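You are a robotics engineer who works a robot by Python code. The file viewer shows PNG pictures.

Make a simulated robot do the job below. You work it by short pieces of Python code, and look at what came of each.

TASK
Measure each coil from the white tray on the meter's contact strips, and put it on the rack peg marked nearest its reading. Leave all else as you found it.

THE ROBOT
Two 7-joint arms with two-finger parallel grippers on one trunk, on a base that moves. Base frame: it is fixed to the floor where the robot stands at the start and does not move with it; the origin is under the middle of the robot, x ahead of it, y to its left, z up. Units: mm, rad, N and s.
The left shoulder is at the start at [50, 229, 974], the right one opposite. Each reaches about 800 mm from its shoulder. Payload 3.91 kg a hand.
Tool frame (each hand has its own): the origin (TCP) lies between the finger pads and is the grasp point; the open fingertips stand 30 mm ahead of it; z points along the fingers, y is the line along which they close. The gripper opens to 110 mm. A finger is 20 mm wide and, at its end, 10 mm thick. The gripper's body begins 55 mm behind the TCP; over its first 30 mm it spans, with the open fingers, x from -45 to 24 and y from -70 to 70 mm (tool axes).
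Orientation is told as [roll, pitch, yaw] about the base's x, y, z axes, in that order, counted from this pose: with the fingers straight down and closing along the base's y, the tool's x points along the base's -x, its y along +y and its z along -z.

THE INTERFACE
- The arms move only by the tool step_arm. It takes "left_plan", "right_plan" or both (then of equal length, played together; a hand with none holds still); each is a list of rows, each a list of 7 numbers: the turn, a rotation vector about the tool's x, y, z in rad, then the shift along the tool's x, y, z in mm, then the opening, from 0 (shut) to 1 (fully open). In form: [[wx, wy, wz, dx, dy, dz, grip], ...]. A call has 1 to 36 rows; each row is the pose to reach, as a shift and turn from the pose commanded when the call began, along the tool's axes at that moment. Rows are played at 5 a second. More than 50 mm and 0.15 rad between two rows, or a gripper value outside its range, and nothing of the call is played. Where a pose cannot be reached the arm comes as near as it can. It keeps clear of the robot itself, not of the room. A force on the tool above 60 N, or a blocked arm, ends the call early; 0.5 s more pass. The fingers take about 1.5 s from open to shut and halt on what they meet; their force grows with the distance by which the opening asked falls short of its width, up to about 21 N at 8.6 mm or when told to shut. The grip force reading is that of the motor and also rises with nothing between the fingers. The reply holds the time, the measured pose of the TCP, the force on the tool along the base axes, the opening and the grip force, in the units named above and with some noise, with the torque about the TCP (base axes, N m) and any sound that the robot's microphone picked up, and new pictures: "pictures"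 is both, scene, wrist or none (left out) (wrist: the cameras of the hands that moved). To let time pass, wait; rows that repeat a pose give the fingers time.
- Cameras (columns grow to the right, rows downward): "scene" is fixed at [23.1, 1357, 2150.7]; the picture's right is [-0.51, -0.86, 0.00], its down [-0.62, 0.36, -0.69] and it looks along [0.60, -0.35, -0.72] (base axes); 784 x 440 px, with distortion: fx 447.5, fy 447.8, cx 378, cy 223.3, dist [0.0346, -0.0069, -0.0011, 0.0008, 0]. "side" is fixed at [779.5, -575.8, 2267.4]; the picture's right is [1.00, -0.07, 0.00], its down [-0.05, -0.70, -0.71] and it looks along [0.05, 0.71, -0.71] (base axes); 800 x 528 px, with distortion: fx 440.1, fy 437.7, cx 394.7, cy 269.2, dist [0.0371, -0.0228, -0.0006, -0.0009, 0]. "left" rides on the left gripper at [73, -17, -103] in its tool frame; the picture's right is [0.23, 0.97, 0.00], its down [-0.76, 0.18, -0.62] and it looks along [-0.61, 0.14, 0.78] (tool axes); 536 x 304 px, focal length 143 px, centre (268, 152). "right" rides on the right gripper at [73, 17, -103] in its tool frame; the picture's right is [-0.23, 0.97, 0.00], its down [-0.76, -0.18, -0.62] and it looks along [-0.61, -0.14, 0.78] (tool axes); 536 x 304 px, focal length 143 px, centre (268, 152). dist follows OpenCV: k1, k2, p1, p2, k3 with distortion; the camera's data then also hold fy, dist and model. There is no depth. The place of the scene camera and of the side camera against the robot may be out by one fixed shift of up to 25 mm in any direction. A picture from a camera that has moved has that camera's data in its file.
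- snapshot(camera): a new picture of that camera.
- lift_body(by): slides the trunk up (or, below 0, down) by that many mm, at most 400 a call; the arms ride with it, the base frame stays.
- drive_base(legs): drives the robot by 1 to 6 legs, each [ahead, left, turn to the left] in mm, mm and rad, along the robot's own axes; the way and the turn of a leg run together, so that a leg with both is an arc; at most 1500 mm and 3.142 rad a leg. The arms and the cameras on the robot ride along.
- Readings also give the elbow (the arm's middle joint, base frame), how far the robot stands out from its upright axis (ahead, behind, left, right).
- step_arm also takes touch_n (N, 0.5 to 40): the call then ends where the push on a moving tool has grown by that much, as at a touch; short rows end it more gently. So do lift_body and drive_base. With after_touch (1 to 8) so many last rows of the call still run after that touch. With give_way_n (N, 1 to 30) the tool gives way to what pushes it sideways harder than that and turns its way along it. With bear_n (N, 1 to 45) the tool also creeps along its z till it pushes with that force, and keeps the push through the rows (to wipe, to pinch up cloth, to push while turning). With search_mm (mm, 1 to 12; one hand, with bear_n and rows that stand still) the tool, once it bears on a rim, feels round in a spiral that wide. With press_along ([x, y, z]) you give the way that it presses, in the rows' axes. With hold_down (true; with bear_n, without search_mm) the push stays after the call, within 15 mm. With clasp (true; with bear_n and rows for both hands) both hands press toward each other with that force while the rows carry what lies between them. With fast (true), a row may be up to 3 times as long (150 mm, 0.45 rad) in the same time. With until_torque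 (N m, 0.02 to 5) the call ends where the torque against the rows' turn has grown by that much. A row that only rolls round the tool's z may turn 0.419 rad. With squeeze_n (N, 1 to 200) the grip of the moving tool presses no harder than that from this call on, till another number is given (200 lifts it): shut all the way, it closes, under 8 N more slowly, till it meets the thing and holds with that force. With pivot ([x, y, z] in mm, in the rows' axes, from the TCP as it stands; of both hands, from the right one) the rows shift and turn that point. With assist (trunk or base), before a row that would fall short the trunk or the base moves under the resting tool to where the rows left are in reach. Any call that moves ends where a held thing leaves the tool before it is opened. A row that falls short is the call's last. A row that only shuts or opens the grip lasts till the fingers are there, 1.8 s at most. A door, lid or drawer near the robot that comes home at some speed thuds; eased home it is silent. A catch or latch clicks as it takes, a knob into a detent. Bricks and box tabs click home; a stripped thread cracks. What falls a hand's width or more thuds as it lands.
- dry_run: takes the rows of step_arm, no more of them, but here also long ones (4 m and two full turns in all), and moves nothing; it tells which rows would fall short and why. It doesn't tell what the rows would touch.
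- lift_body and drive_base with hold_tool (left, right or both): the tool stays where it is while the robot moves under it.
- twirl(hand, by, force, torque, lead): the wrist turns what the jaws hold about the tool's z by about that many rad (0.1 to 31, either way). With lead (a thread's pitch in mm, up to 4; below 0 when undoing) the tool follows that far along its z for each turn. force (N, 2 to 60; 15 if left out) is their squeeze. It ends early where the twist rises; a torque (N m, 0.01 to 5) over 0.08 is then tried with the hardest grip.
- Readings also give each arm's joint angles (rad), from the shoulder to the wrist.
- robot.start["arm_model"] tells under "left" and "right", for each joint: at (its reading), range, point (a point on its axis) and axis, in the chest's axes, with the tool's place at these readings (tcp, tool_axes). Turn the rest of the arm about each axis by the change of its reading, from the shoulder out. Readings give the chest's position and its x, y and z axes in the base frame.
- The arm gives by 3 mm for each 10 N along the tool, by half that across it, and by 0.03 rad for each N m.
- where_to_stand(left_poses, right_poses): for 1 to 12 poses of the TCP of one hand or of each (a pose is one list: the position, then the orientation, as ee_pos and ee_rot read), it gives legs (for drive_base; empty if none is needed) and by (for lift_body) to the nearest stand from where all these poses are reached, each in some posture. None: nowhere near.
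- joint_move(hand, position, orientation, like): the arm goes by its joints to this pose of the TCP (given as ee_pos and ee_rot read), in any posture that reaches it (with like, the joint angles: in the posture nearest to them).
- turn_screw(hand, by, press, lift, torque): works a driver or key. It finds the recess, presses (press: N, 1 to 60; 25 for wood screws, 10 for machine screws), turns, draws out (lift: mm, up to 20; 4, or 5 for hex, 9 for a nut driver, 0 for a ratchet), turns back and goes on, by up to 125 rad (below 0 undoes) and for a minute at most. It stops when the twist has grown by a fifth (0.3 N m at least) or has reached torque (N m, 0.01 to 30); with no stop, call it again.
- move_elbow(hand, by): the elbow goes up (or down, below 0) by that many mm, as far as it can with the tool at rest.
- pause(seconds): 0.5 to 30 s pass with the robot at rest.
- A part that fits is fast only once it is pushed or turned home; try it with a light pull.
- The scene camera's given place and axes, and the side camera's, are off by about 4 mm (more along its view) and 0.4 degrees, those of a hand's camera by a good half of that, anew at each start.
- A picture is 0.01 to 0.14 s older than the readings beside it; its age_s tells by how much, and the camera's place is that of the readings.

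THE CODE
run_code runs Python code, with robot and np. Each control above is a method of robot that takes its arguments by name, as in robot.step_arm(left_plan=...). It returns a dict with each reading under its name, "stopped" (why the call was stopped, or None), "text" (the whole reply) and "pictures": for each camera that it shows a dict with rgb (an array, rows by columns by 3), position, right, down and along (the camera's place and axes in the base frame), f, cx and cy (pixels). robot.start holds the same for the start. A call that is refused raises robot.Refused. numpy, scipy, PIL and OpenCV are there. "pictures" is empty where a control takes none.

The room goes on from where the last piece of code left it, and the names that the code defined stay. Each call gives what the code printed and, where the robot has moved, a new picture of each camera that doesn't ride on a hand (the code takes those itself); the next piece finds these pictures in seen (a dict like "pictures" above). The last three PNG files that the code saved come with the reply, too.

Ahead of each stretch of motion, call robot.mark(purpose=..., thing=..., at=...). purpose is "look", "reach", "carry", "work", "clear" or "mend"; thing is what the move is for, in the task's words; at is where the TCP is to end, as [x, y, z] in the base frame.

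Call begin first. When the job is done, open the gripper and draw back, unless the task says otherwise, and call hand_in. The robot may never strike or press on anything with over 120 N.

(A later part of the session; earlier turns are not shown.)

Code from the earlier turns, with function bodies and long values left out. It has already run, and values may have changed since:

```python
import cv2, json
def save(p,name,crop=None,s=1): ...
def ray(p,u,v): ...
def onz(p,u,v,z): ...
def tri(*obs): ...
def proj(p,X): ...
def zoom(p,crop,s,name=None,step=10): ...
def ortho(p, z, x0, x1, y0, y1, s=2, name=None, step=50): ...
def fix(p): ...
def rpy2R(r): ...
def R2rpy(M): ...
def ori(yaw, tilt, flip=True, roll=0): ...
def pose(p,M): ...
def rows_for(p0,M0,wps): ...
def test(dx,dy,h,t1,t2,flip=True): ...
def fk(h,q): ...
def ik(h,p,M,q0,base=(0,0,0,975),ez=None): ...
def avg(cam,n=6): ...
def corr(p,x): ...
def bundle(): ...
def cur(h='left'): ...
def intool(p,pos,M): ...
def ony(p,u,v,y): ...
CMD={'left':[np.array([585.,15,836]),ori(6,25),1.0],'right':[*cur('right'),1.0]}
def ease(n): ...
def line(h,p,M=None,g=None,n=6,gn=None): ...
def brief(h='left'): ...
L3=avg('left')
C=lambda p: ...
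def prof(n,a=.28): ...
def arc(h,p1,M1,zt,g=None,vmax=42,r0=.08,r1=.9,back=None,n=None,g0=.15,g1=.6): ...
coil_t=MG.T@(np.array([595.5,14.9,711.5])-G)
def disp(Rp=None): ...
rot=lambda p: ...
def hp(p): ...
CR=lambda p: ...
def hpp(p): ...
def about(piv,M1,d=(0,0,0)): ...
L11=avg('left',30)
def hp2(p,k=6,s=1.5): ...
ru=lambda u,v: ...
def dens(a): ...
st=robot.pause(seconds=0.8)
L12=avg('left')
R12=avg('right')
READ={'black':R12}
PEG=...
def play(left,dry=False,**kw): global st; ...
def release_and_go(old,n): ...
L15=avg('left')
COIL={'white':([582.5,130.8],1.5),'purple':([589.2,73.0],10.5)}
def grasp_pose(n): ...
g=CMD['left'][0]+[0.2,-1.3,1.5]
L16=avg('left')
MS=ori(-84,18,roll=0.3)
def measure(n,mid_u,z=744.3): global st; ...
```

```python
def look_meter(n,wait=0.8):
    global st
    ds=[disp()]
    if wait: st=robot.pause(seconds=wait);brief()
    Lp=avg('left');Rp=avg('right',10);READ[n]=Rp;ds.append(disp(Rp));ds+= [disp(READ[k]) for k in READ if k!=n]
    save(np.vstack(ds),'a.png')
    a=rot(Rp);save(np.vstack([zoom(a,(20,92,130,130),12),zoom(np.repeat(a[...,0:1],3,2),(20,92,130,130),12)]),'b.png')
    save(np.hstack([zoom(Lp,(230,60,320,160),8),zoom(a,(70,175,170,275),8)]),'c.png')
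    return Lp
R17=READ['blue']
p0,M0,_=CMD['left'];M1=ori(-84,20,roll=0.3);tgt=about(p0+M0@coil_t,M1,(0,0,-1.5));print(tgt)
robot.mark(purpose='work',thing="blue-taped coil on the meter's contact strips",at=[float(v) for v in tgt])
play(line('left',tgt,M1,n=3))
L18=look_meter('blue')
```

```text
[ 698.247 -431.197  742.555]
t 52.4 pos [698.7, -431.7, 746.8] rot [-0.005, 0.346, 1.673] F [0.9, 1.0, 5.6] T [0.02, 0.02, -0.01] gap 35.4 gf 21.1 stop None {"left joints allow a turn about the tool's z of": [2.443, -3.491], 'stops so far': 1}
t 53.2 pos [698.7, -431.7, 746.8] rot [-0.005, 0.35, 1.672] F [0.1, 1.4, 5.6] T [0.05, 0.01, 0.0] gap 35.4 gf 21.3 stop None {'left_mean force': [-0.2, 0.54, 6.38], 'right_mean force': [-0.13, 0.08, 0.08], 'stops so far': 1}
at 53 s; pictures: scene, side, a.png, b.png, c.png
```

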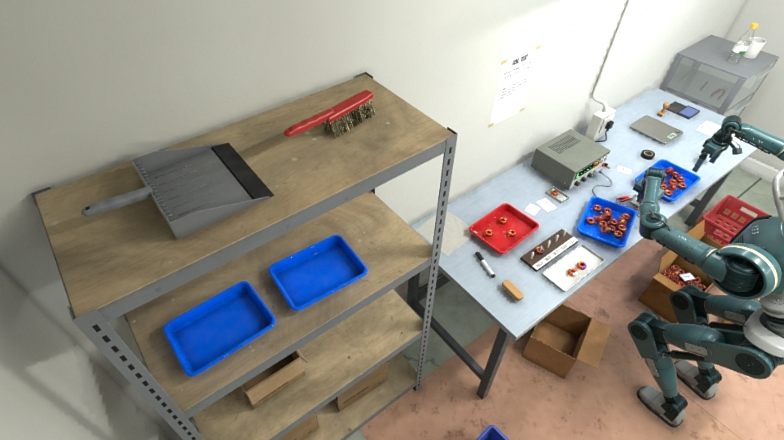

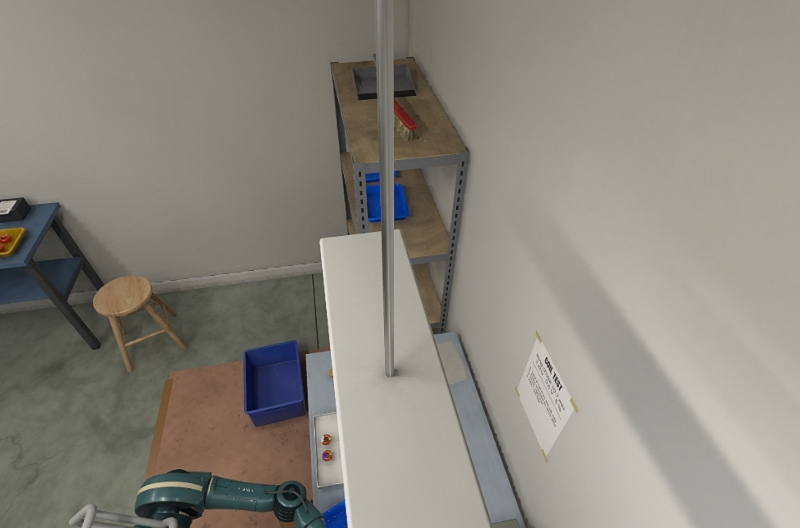

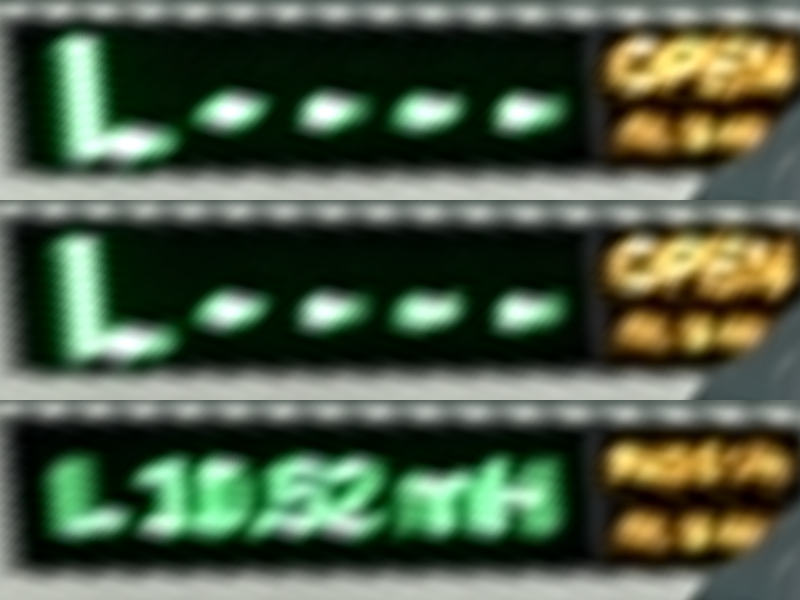

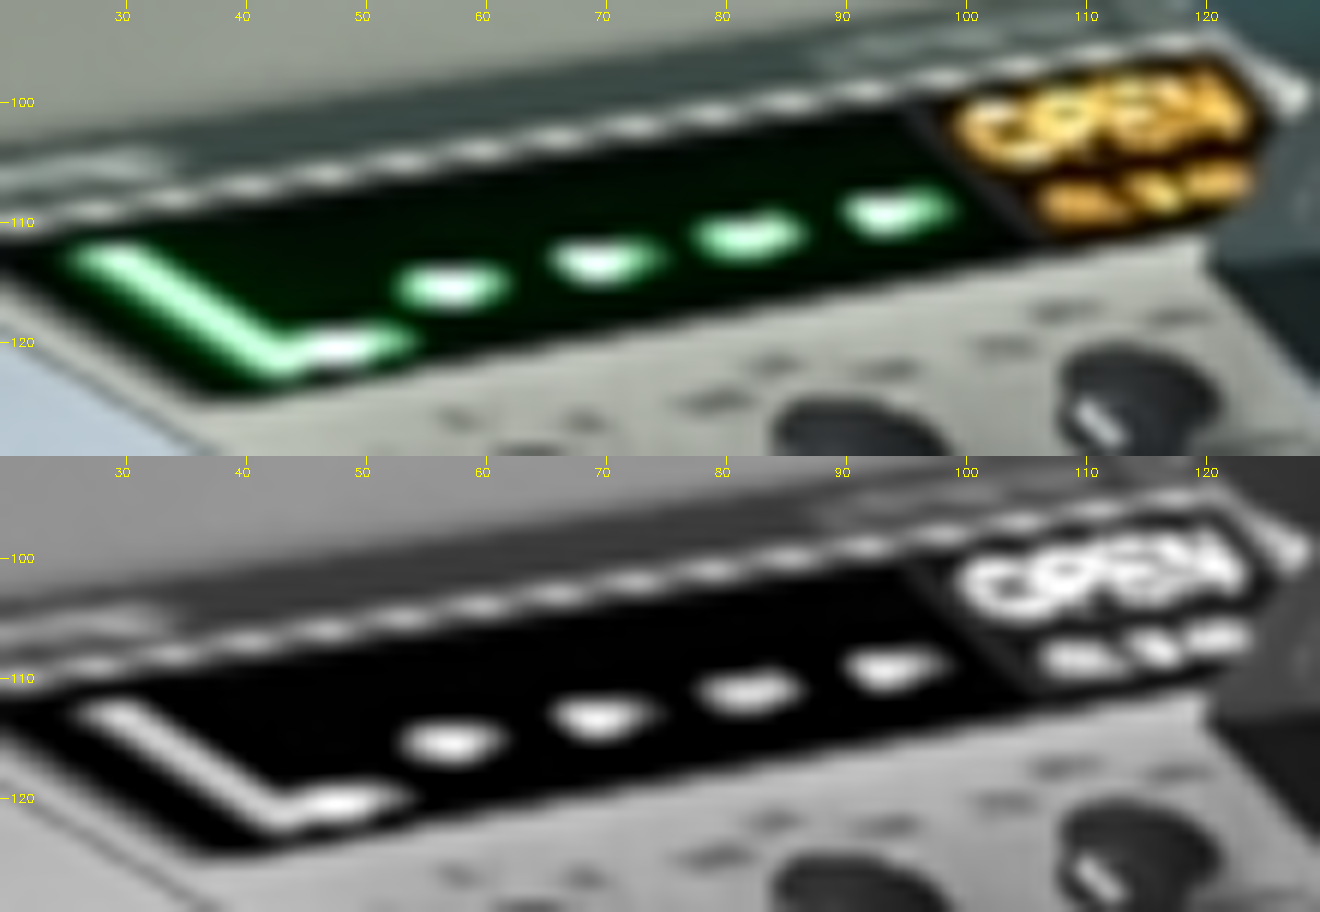

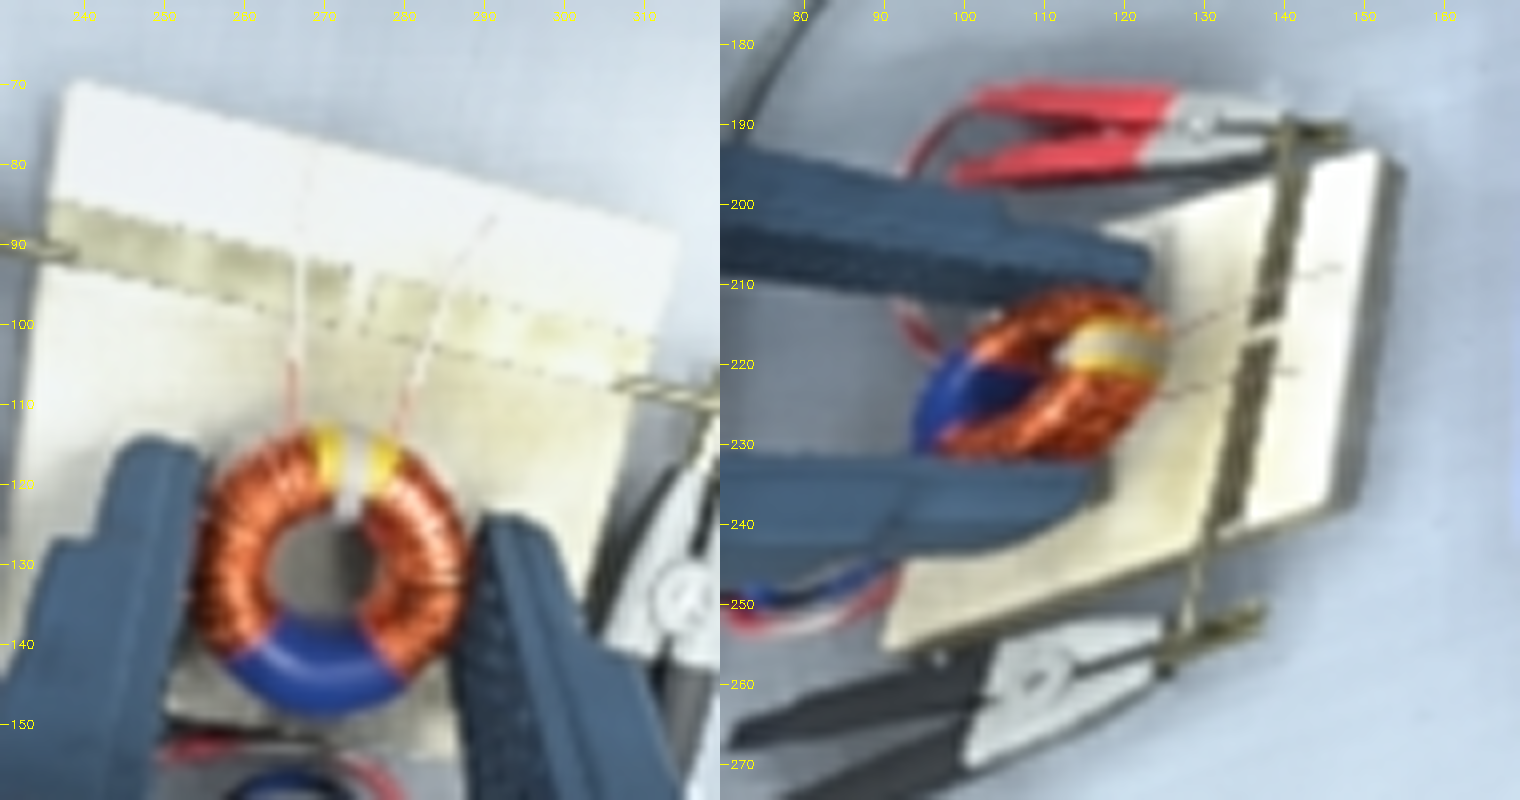

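```python
R18=READ['blue']
p0,M0,_=CMD['left'];M1=ori(-84,17.7,roll=0.7);tgt=about(p0+M0@coil_t+[0,0,-8],M1,(0,0,-0.8));print(tgt)
robot.mark(purpose='work',thing="blue-taped coil on the meter's contact strips",at=[float(v) for v in tgt])
play(line('left',tgt,M1,n=3))
L19=look_meter('blue')
```

```text
[ 698.156 -432.513  742.028]
t 53.8 pos [699.1, -431.0, 746.8] rot [-0.014, 0.324, 1.668] F [0.7, -0.2, 6.6] T [-0.14, 0.0, 0.0] gap 35.4 gf 21.0 stop None {"left joints allow a turn about the tool's z of": [2.443, -3.491], 'stops so far': 1}
t 54.6 pos [699.0, -431.1, 746.8] rot [-0.012, 0.321, 1.671] F [0.9, 0.4, 6.2] T [-0.15, 0.02, 0.05] gap 35.4 gf 20.6 stop None {'left_mean force': [0.6, 0.12, 6.55], 'right_mean force': [-0.35, 0.13, 0.26], 'stops so far': 1}
at 55 s; pictures: scene, side, a.png, b.png, c.png
```

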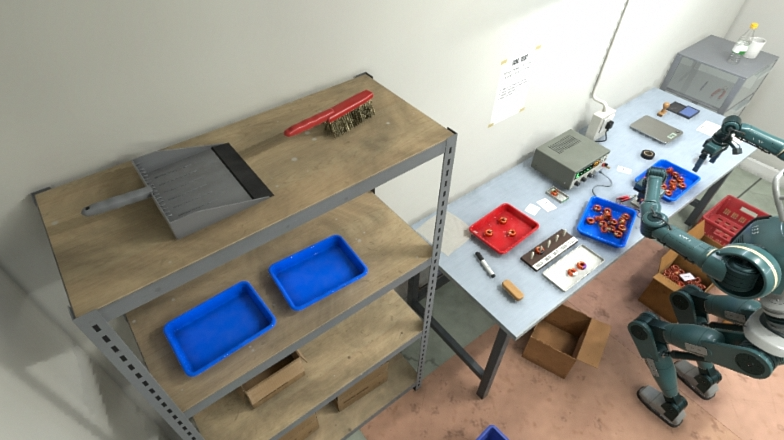

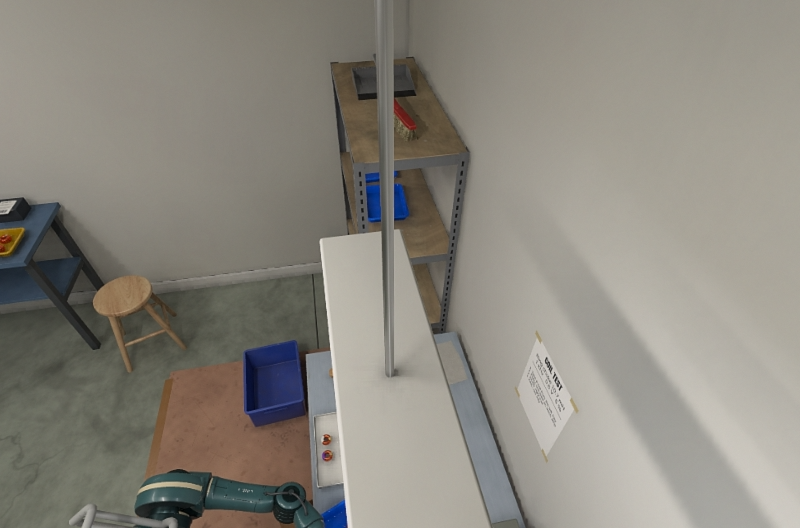

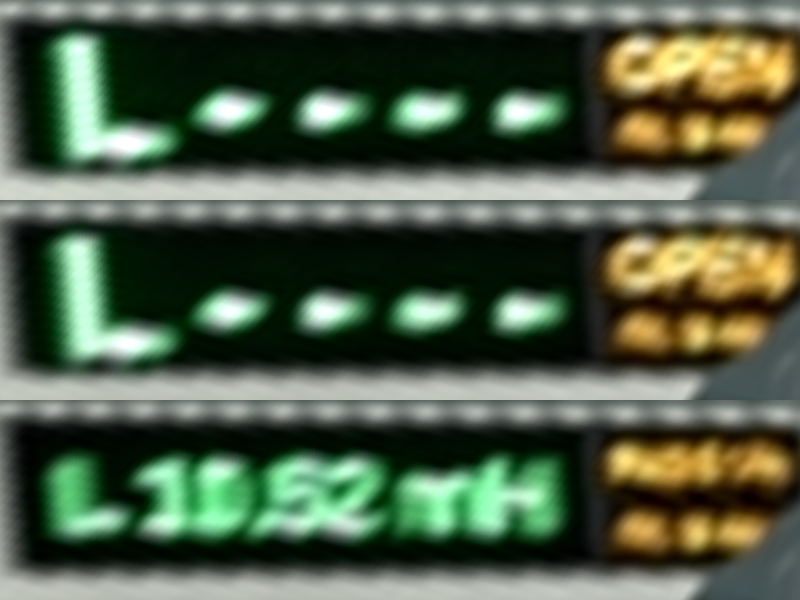

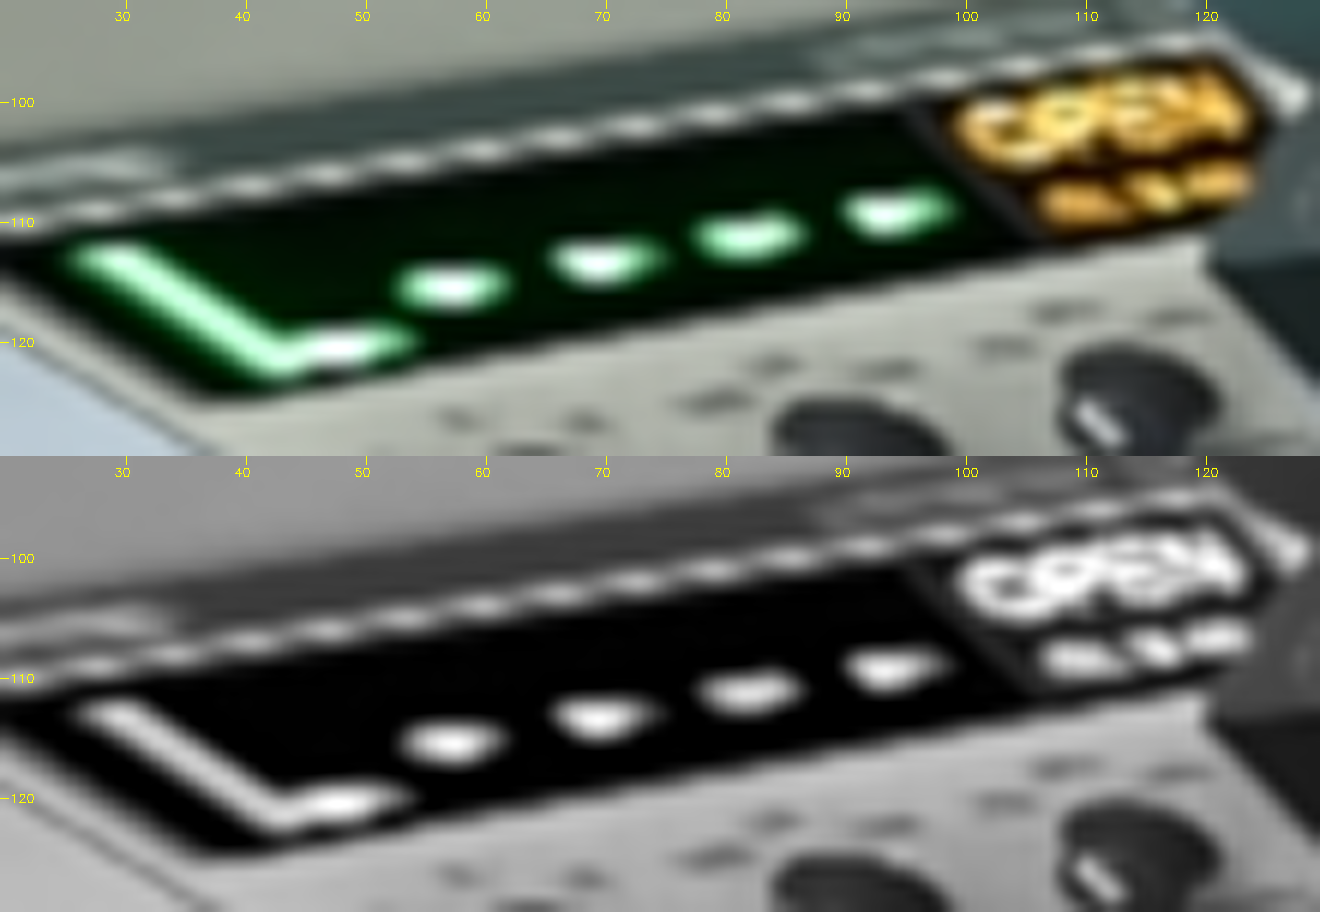

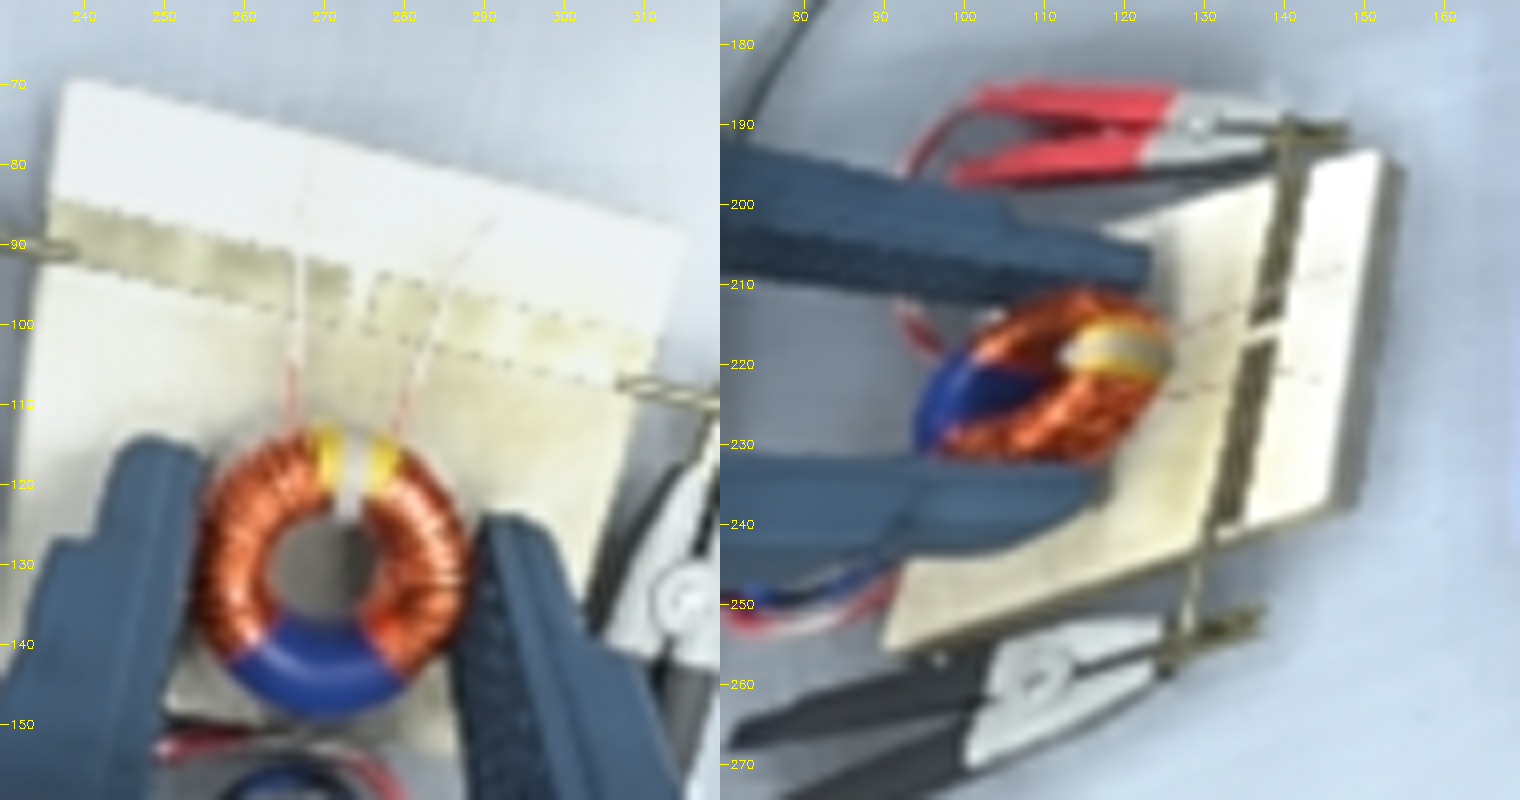

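```python
R19=READ['blue']
tgt=np.array([698.6,-431.6,747.2]);M1=ori(-84,18.5,roll=0.2)
robot.mark(purpose='work',thing="blue-taped coil on the meter's contact strips",at=[float(v) for v in tgt])
play(line('left',tgt,M1,n=2)+[(tgt,M1,41/110)])
L20=look_meter('blue')
```

```text
t 55.5 pos [699.0, -431.4, 746.8] rot [-0.003, 0.328, 1.672] F [-0.5, 0.3, 0.7] T [-0.04, -0.01, 0.0] gap 41.3 gf 0.0 stop None {"left joints allow a turn about the tool's z of": [2.443, -3.491], 'stops so far': 1}
t 56.3 pos [699.1, -431.2, 747.0] rot [-0.004, 0.328, 1.672] F [0.3, 0.5, 1.0] T [0.02, -0.01, -0.02] gap 41.3 gf 0.0 stop None {'left_mean force': [-0.13, 0.21, 0.34], 'right_mean force': [0.31, 0.06, 0.22], 'stops so far': 1}
at 56 s; pictures: scene, side, a.png, b.png, c.png
```

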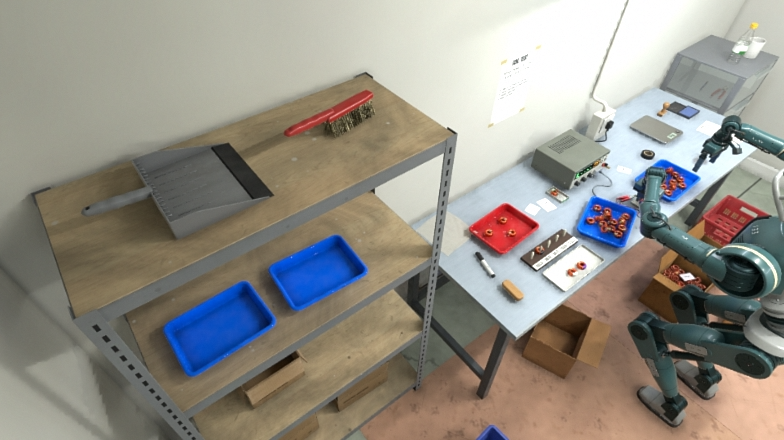

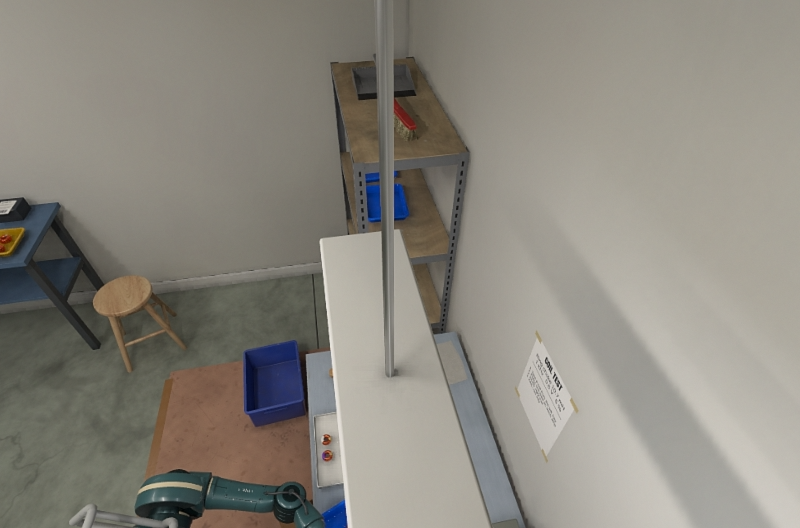

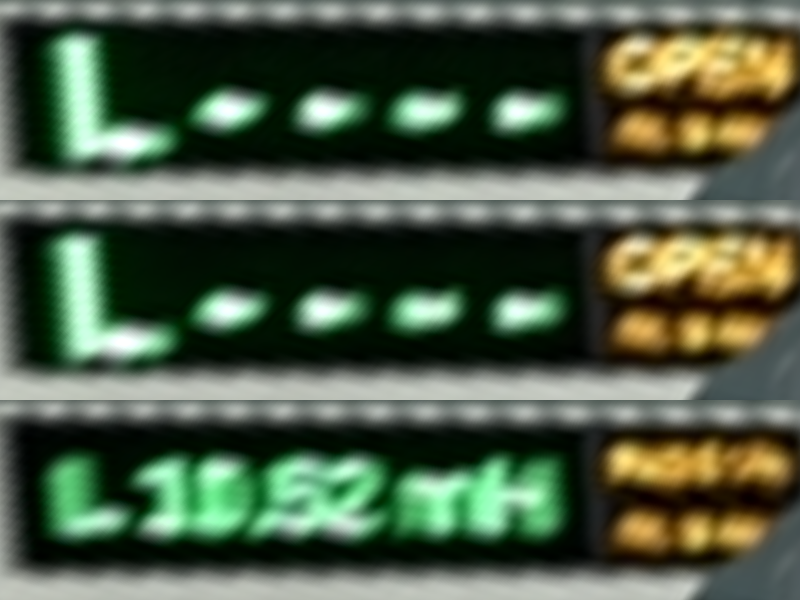

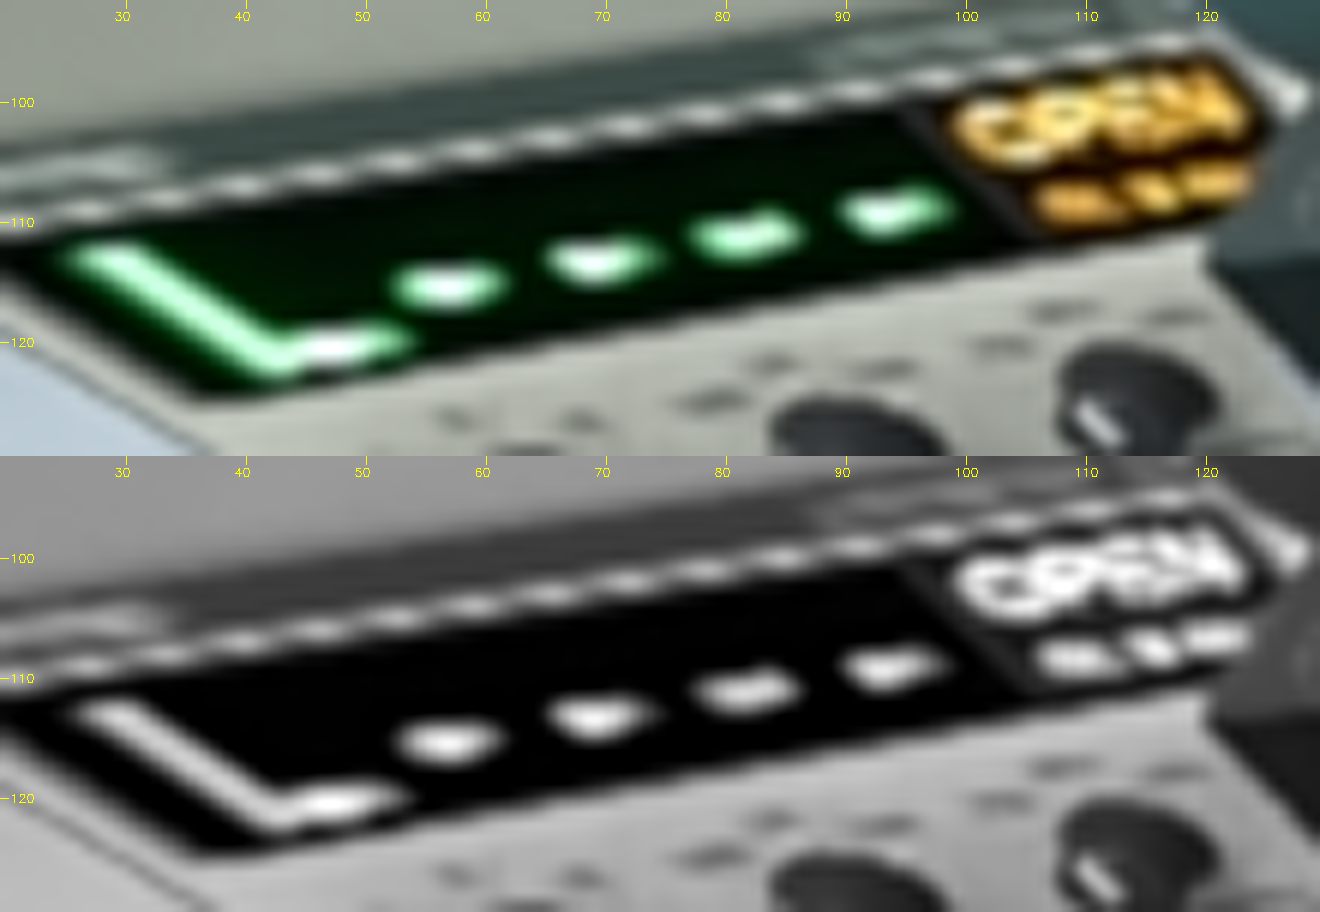

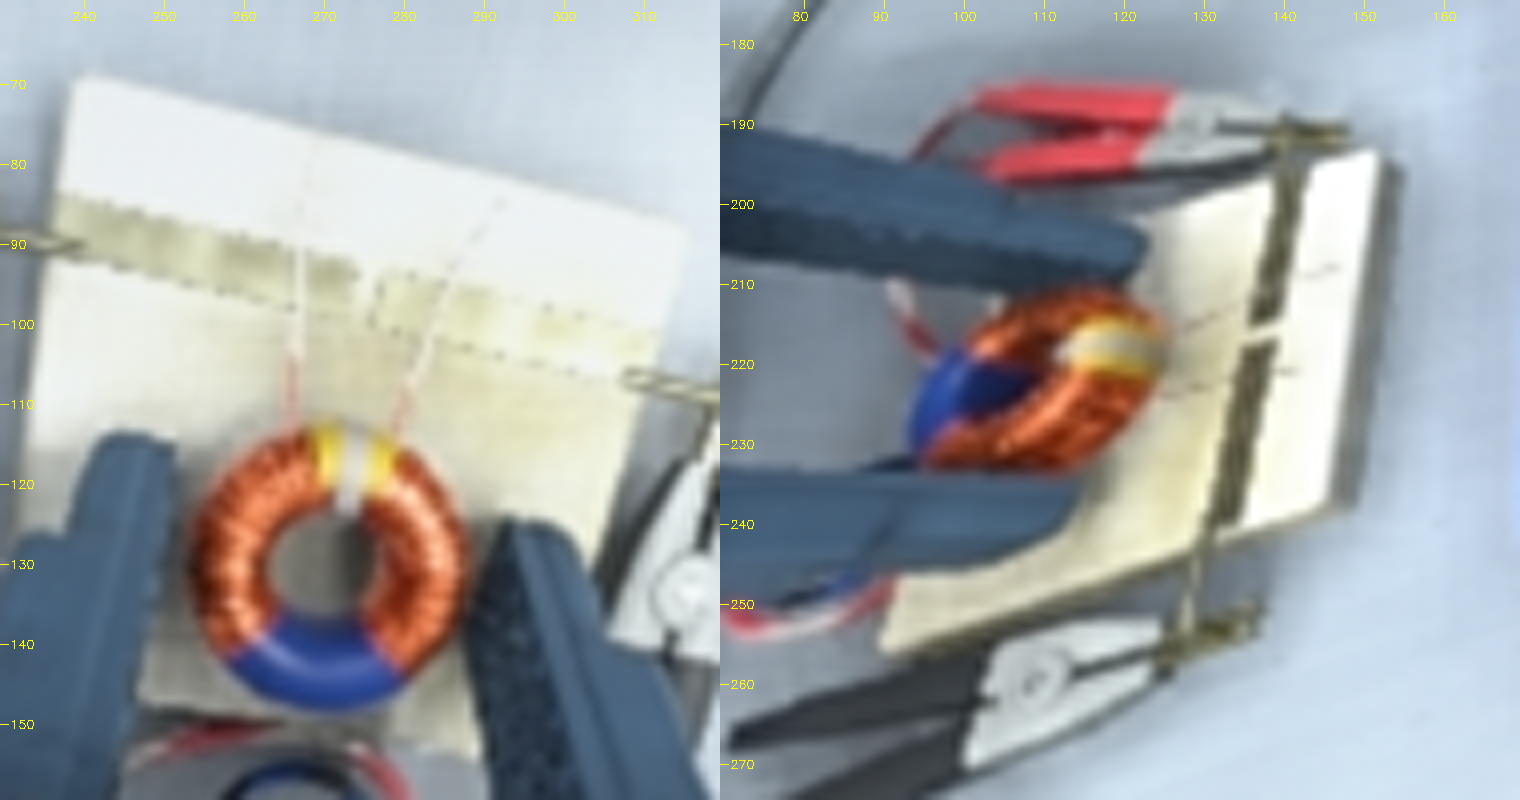

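```python
R20=READ['blue']
from scipy.ndimage import map_coordinates
def trace(p,z,x,y0,w=2.6):
    ys=np.arange(y0-w,y0+w,.05);g=p['rgb'][...,1].astype(float);v=0
    for dx in (-1,-.5,0,.5,1):
        uv=proj(p,np.c_[np.full_like(ys,x+dx),ys,np.full_like(ys,z)]);v=v+map_coordinates(g,[uv[:,1],uv[:,0]],order=3)
    d=np.clip(np.percentile(v,80)-v,0,None)**2
    return (d@ys)/d.sum()
A,B=C(L3),C(L15)
for nm,pts in [('wL',[(603,136.8),(622,140),(632,140.2)]),('wR',[(604,122.2),(622,122.3),(632,120)]),('pL',[(608,83.5),(623,88.3),(632,88.5)]),('pR',[(611,69.3),(628,71.3),(637,75.5)])]:
    pts=np.array(pts);out=[]
    for x in np.arange(pts[0,0],pts[-1,0],2.5):
        y0=np.interp(x,*pts.T);ya=trace(A,703,x+.4,y0);yb=trace(B,703,x-.4,y0)
        ka=(ya-A['position'][1])/(A['position'][2]-703);kb=(yb-B['position'][1])/(B['position'][2]-703)
        out.append(round(703+(ya-yb)/(ka-kb),1))
    print(nm,np.array(out))
for z in (709,711,713,715): print(z,np.linalg.norm(onz(C(L11),246.8,54,z)-onz(C(L11),325.8,76,z)))
save(np.hstack([zoom(rot(p),(85,195,155,245),10) for p in (R12,R20)]),'a.png')
save(np.hstack([zoom(rot(hp2(p)),(120,200,152,230),22,None,2) for p in (R12,R20)]),'b.png')
save(np.hstack([zoom(hp2(p),(258,72,300,120),16,None,2) for p in (L12,L20)]),'c.png')
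```

```text
wL [702.6 702.3 702.2 702.1 702.2 702.2 702.2 702.1 702.1 702.2 702.2 702.2]
wR [702.2 702.3 702.3 702.3 702.1 702.3 702.2 702.3 702.3 702.1 702.1 702.3]
pL [702.9 702.  701.8 702.4 702.  702.2 702.2 701.4 701.9 701.8]
pR [702.  701.5 702.1 701.3 701.7 701.4 702.4 702.3 702.2 702.2 702.2]
709 79.73946895869537
711 78.74620658457697
713 77.75294421045845
715 76.75968183633994
at 56 s; pictures: a.png, b.png, c.png
```

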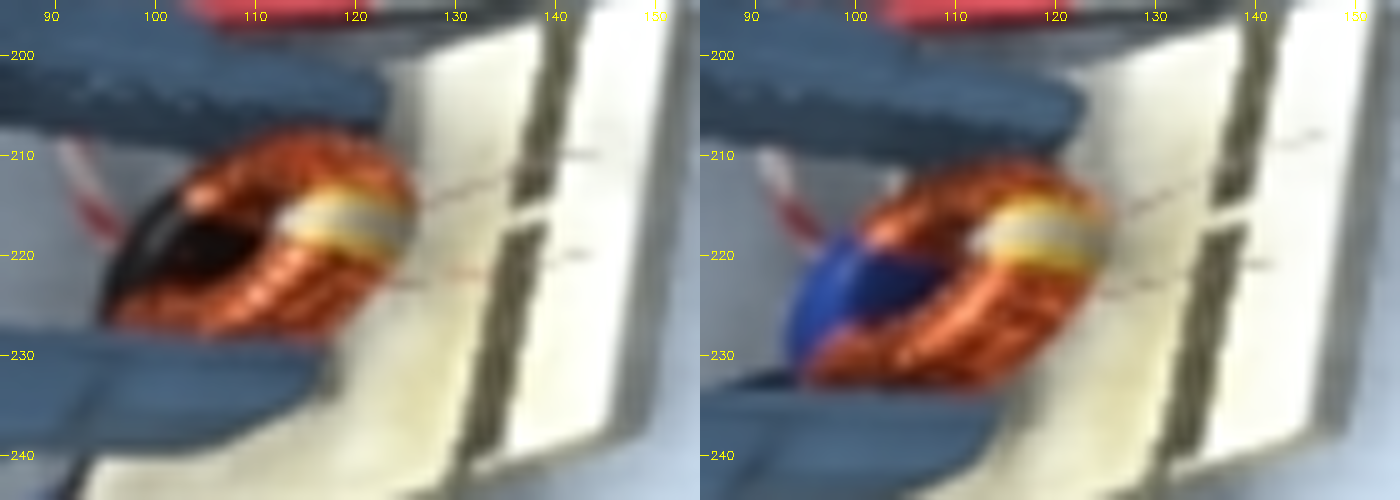

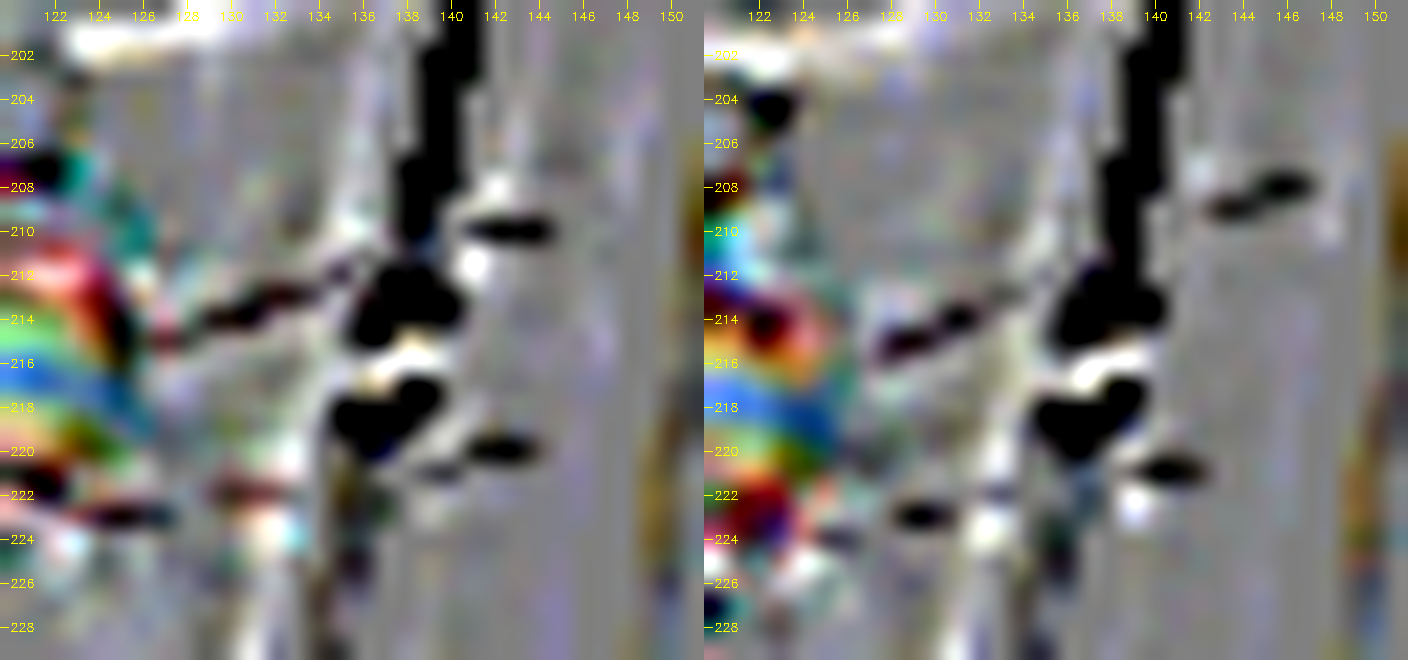

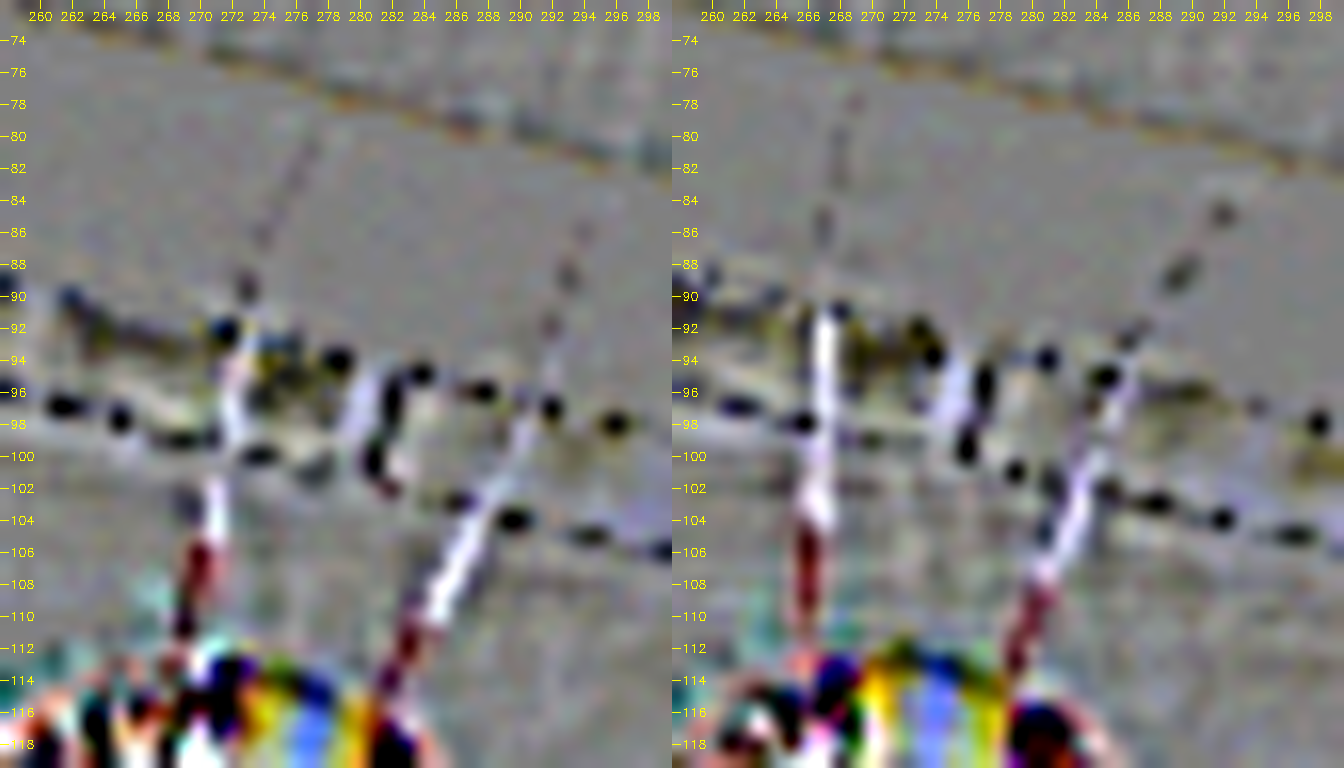

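```python
g=np.array([698.8,-431.9,749.2]);M1=ori(-84,18.5,roll=0.0)
robot.mark(purpose='work',thing="blue-taped coil on the meter's contact strips",at=[698.8,-432.3,742.5])
play([(g,M1,41/110),(g,M1,38/110),(g,M1,0.)])
M2=ori(-84,17.3,roll=0.0)
play(line('left',g+[0,-0.6,-6.7],M2,n=4))
L21=look_meter('blue')
```

```text
t 57.4 pos [697.8, -431.2, 749.0] rot [0.004, 0.322, 1.674] F [0.3, -0.6, -0.5] T [0.02, -0.03, 0.0] gap 35.6 gf 21.0 stop None {'left_mean force': [-0.22, -0.31, 0.19], 'right_mean force': [0.07, 0.18, -0.07], "left joints allow a turn about the tool's z of": [2.443, -3.491], 'stops so far': 1}
t 58.4 pos [698.8, -431.5, 748.4] rot [-0.003, 0.31, 1.671] F [0.5, 2.2, 10.4] T [-0.06, -0.02, -0.02] gap 35.6 gf 21.3 stop None {"left joints allow a turn about the tool's z of": [2.443, -3.491], 'stops so far': 1}
t 59.2 pos [698.8, -431.6, 748.4] rot [0.0, 0.31, 1.672] F [-2.0, 2.3, 9.9] T [-0.09, 0.01, -0.03] gap 35.6 gf 21.4 stop None {'left_mean force': [-0.98, 2.32, 9.93], 'right_mean force': [0.41, 0.12, 0.29], 'stops so far': 1}
at 59 s; pictures: scene, side, a.png, b.png, c.png
```

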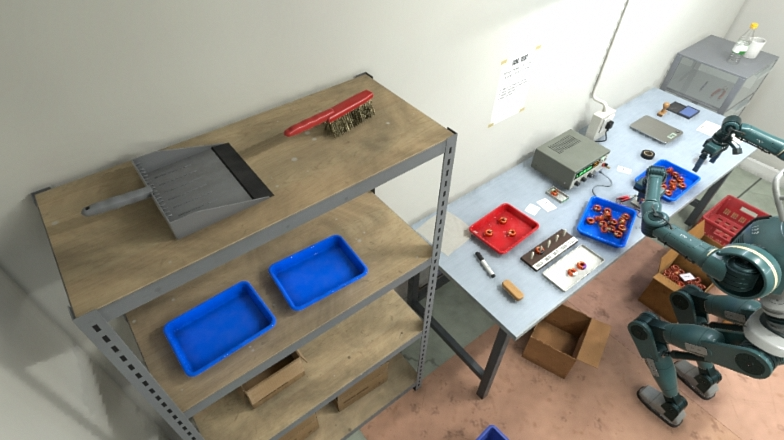

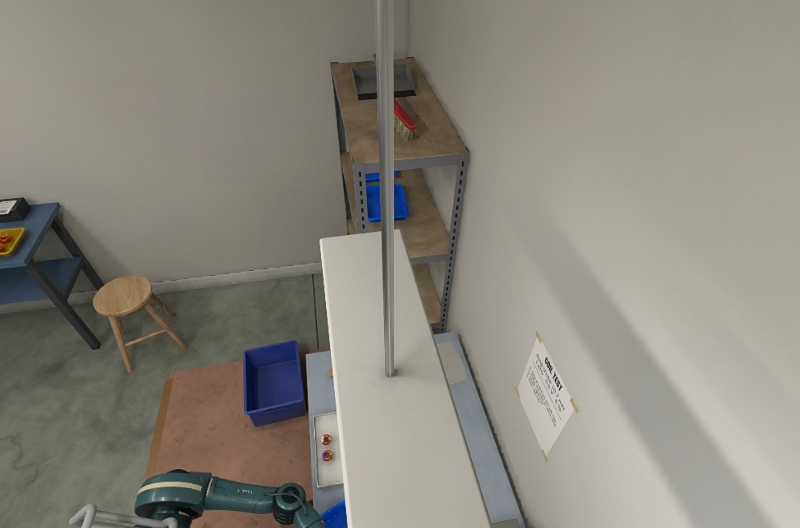

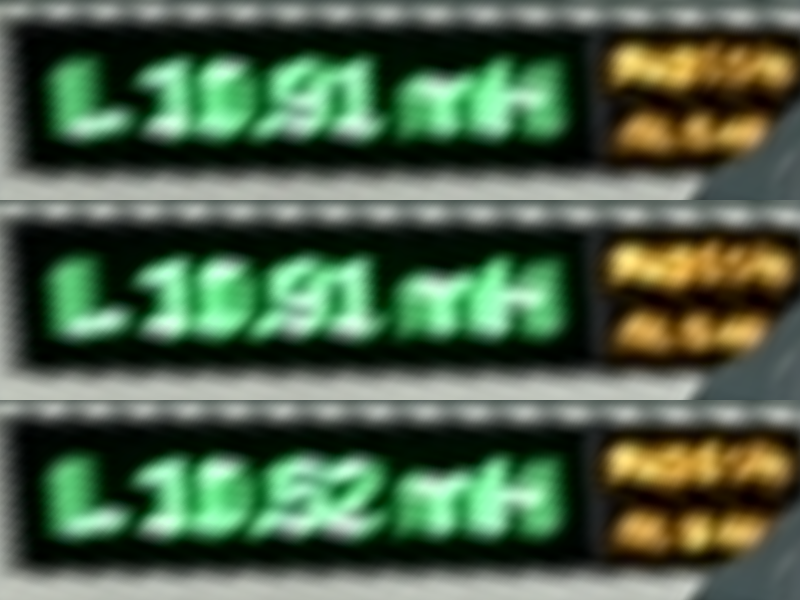

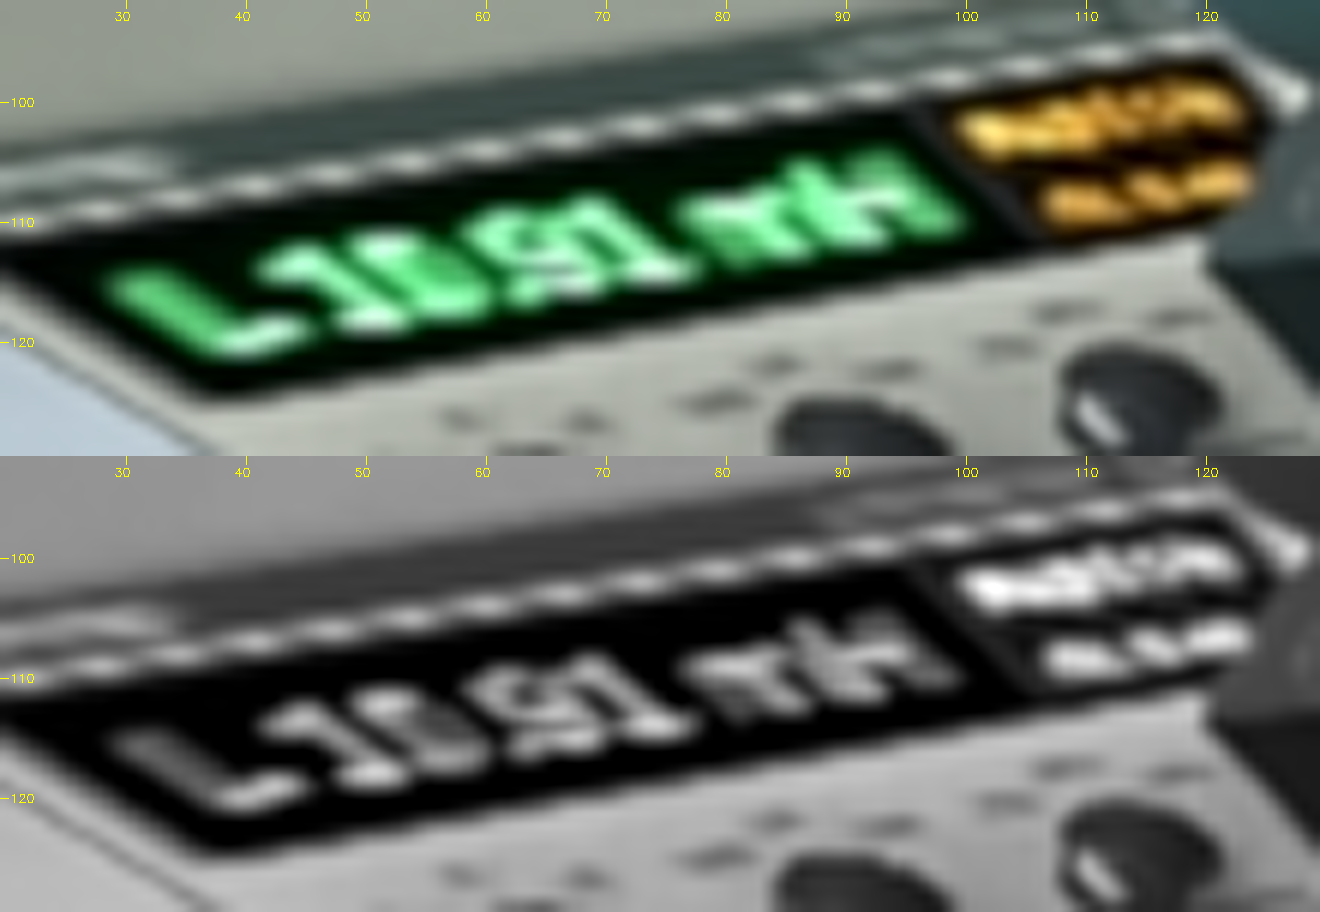

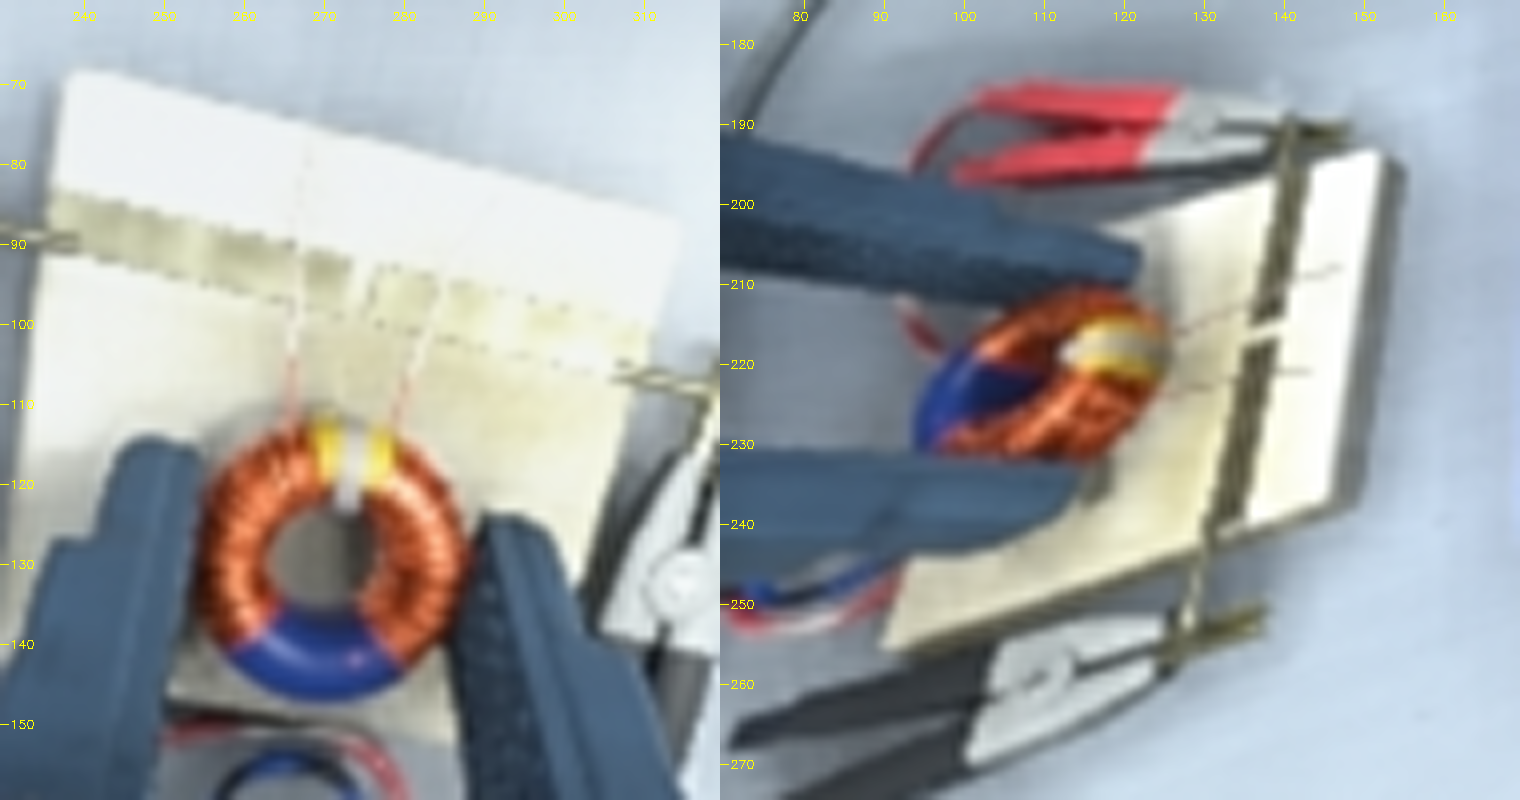

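```python
def digits():
    ims=[]
    for k,Rp in READ.items():
        a=rot(Rp).astype(np.float32)@np.float32([.3,.59,.11]);a=(a/255)**2.5
        src=np.float32([[30,276],[296,233],[330,278],[95,320]])/2.5
        src=np.float32([[20,111.6],[94,100.3],[106,111.3],[36.5,125]])
        H=cv2.getPerspectiveTransform(src,np.float32([[0,0],[900,0],[900,260],[0,260]]))
        w=cv2.warpPerspective(a,H,(900,260),flags=cv2.INTER_LANCZOS4)
        im=np.ascontiguousarray(np.clip(w*300,0,255).astype(np.uint8));cv2.putText(im,k,(5,25),0,.8,255,2);ims.append(im)
    save(np.vstack(ims),'d.png')
digits()
def to_peg(n,k,ct,tilt=17,dry=False):
    M=ori(6,tilt)
    hov=np.r_[PEG[k]+[0.8,0],772]-M@ct
    wl=arc('left',hov,M,840)
    if dry: return play(wl,dry=True)
    robot.mark(purpose='carry',thing=n+'-taped coil to the rack peg marked %.1f'%(10.1+.2*k),at=[float(v) for v in hov+[0,0,-50]])
    play(wl)
    p,Mc=cur();print('coil at',p+Mc@ct,'peg',PEG[k])
def coil_in_hand(Lp,uv,zc):
    p,M=cur();return M.T@(onz(C(Lp),*uv,zc)-p)
ct=coil_in_hand(L21,(270.7,129.7),722.2);print(ct,coil_t)
to_peg('blue',4,ct,dry=True)
```

```text
[-0.655  1.377 27.302] [-1.302  0.297 25.322]
every row is in reach
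at 59 s; pictures: scene, side, d.png
```

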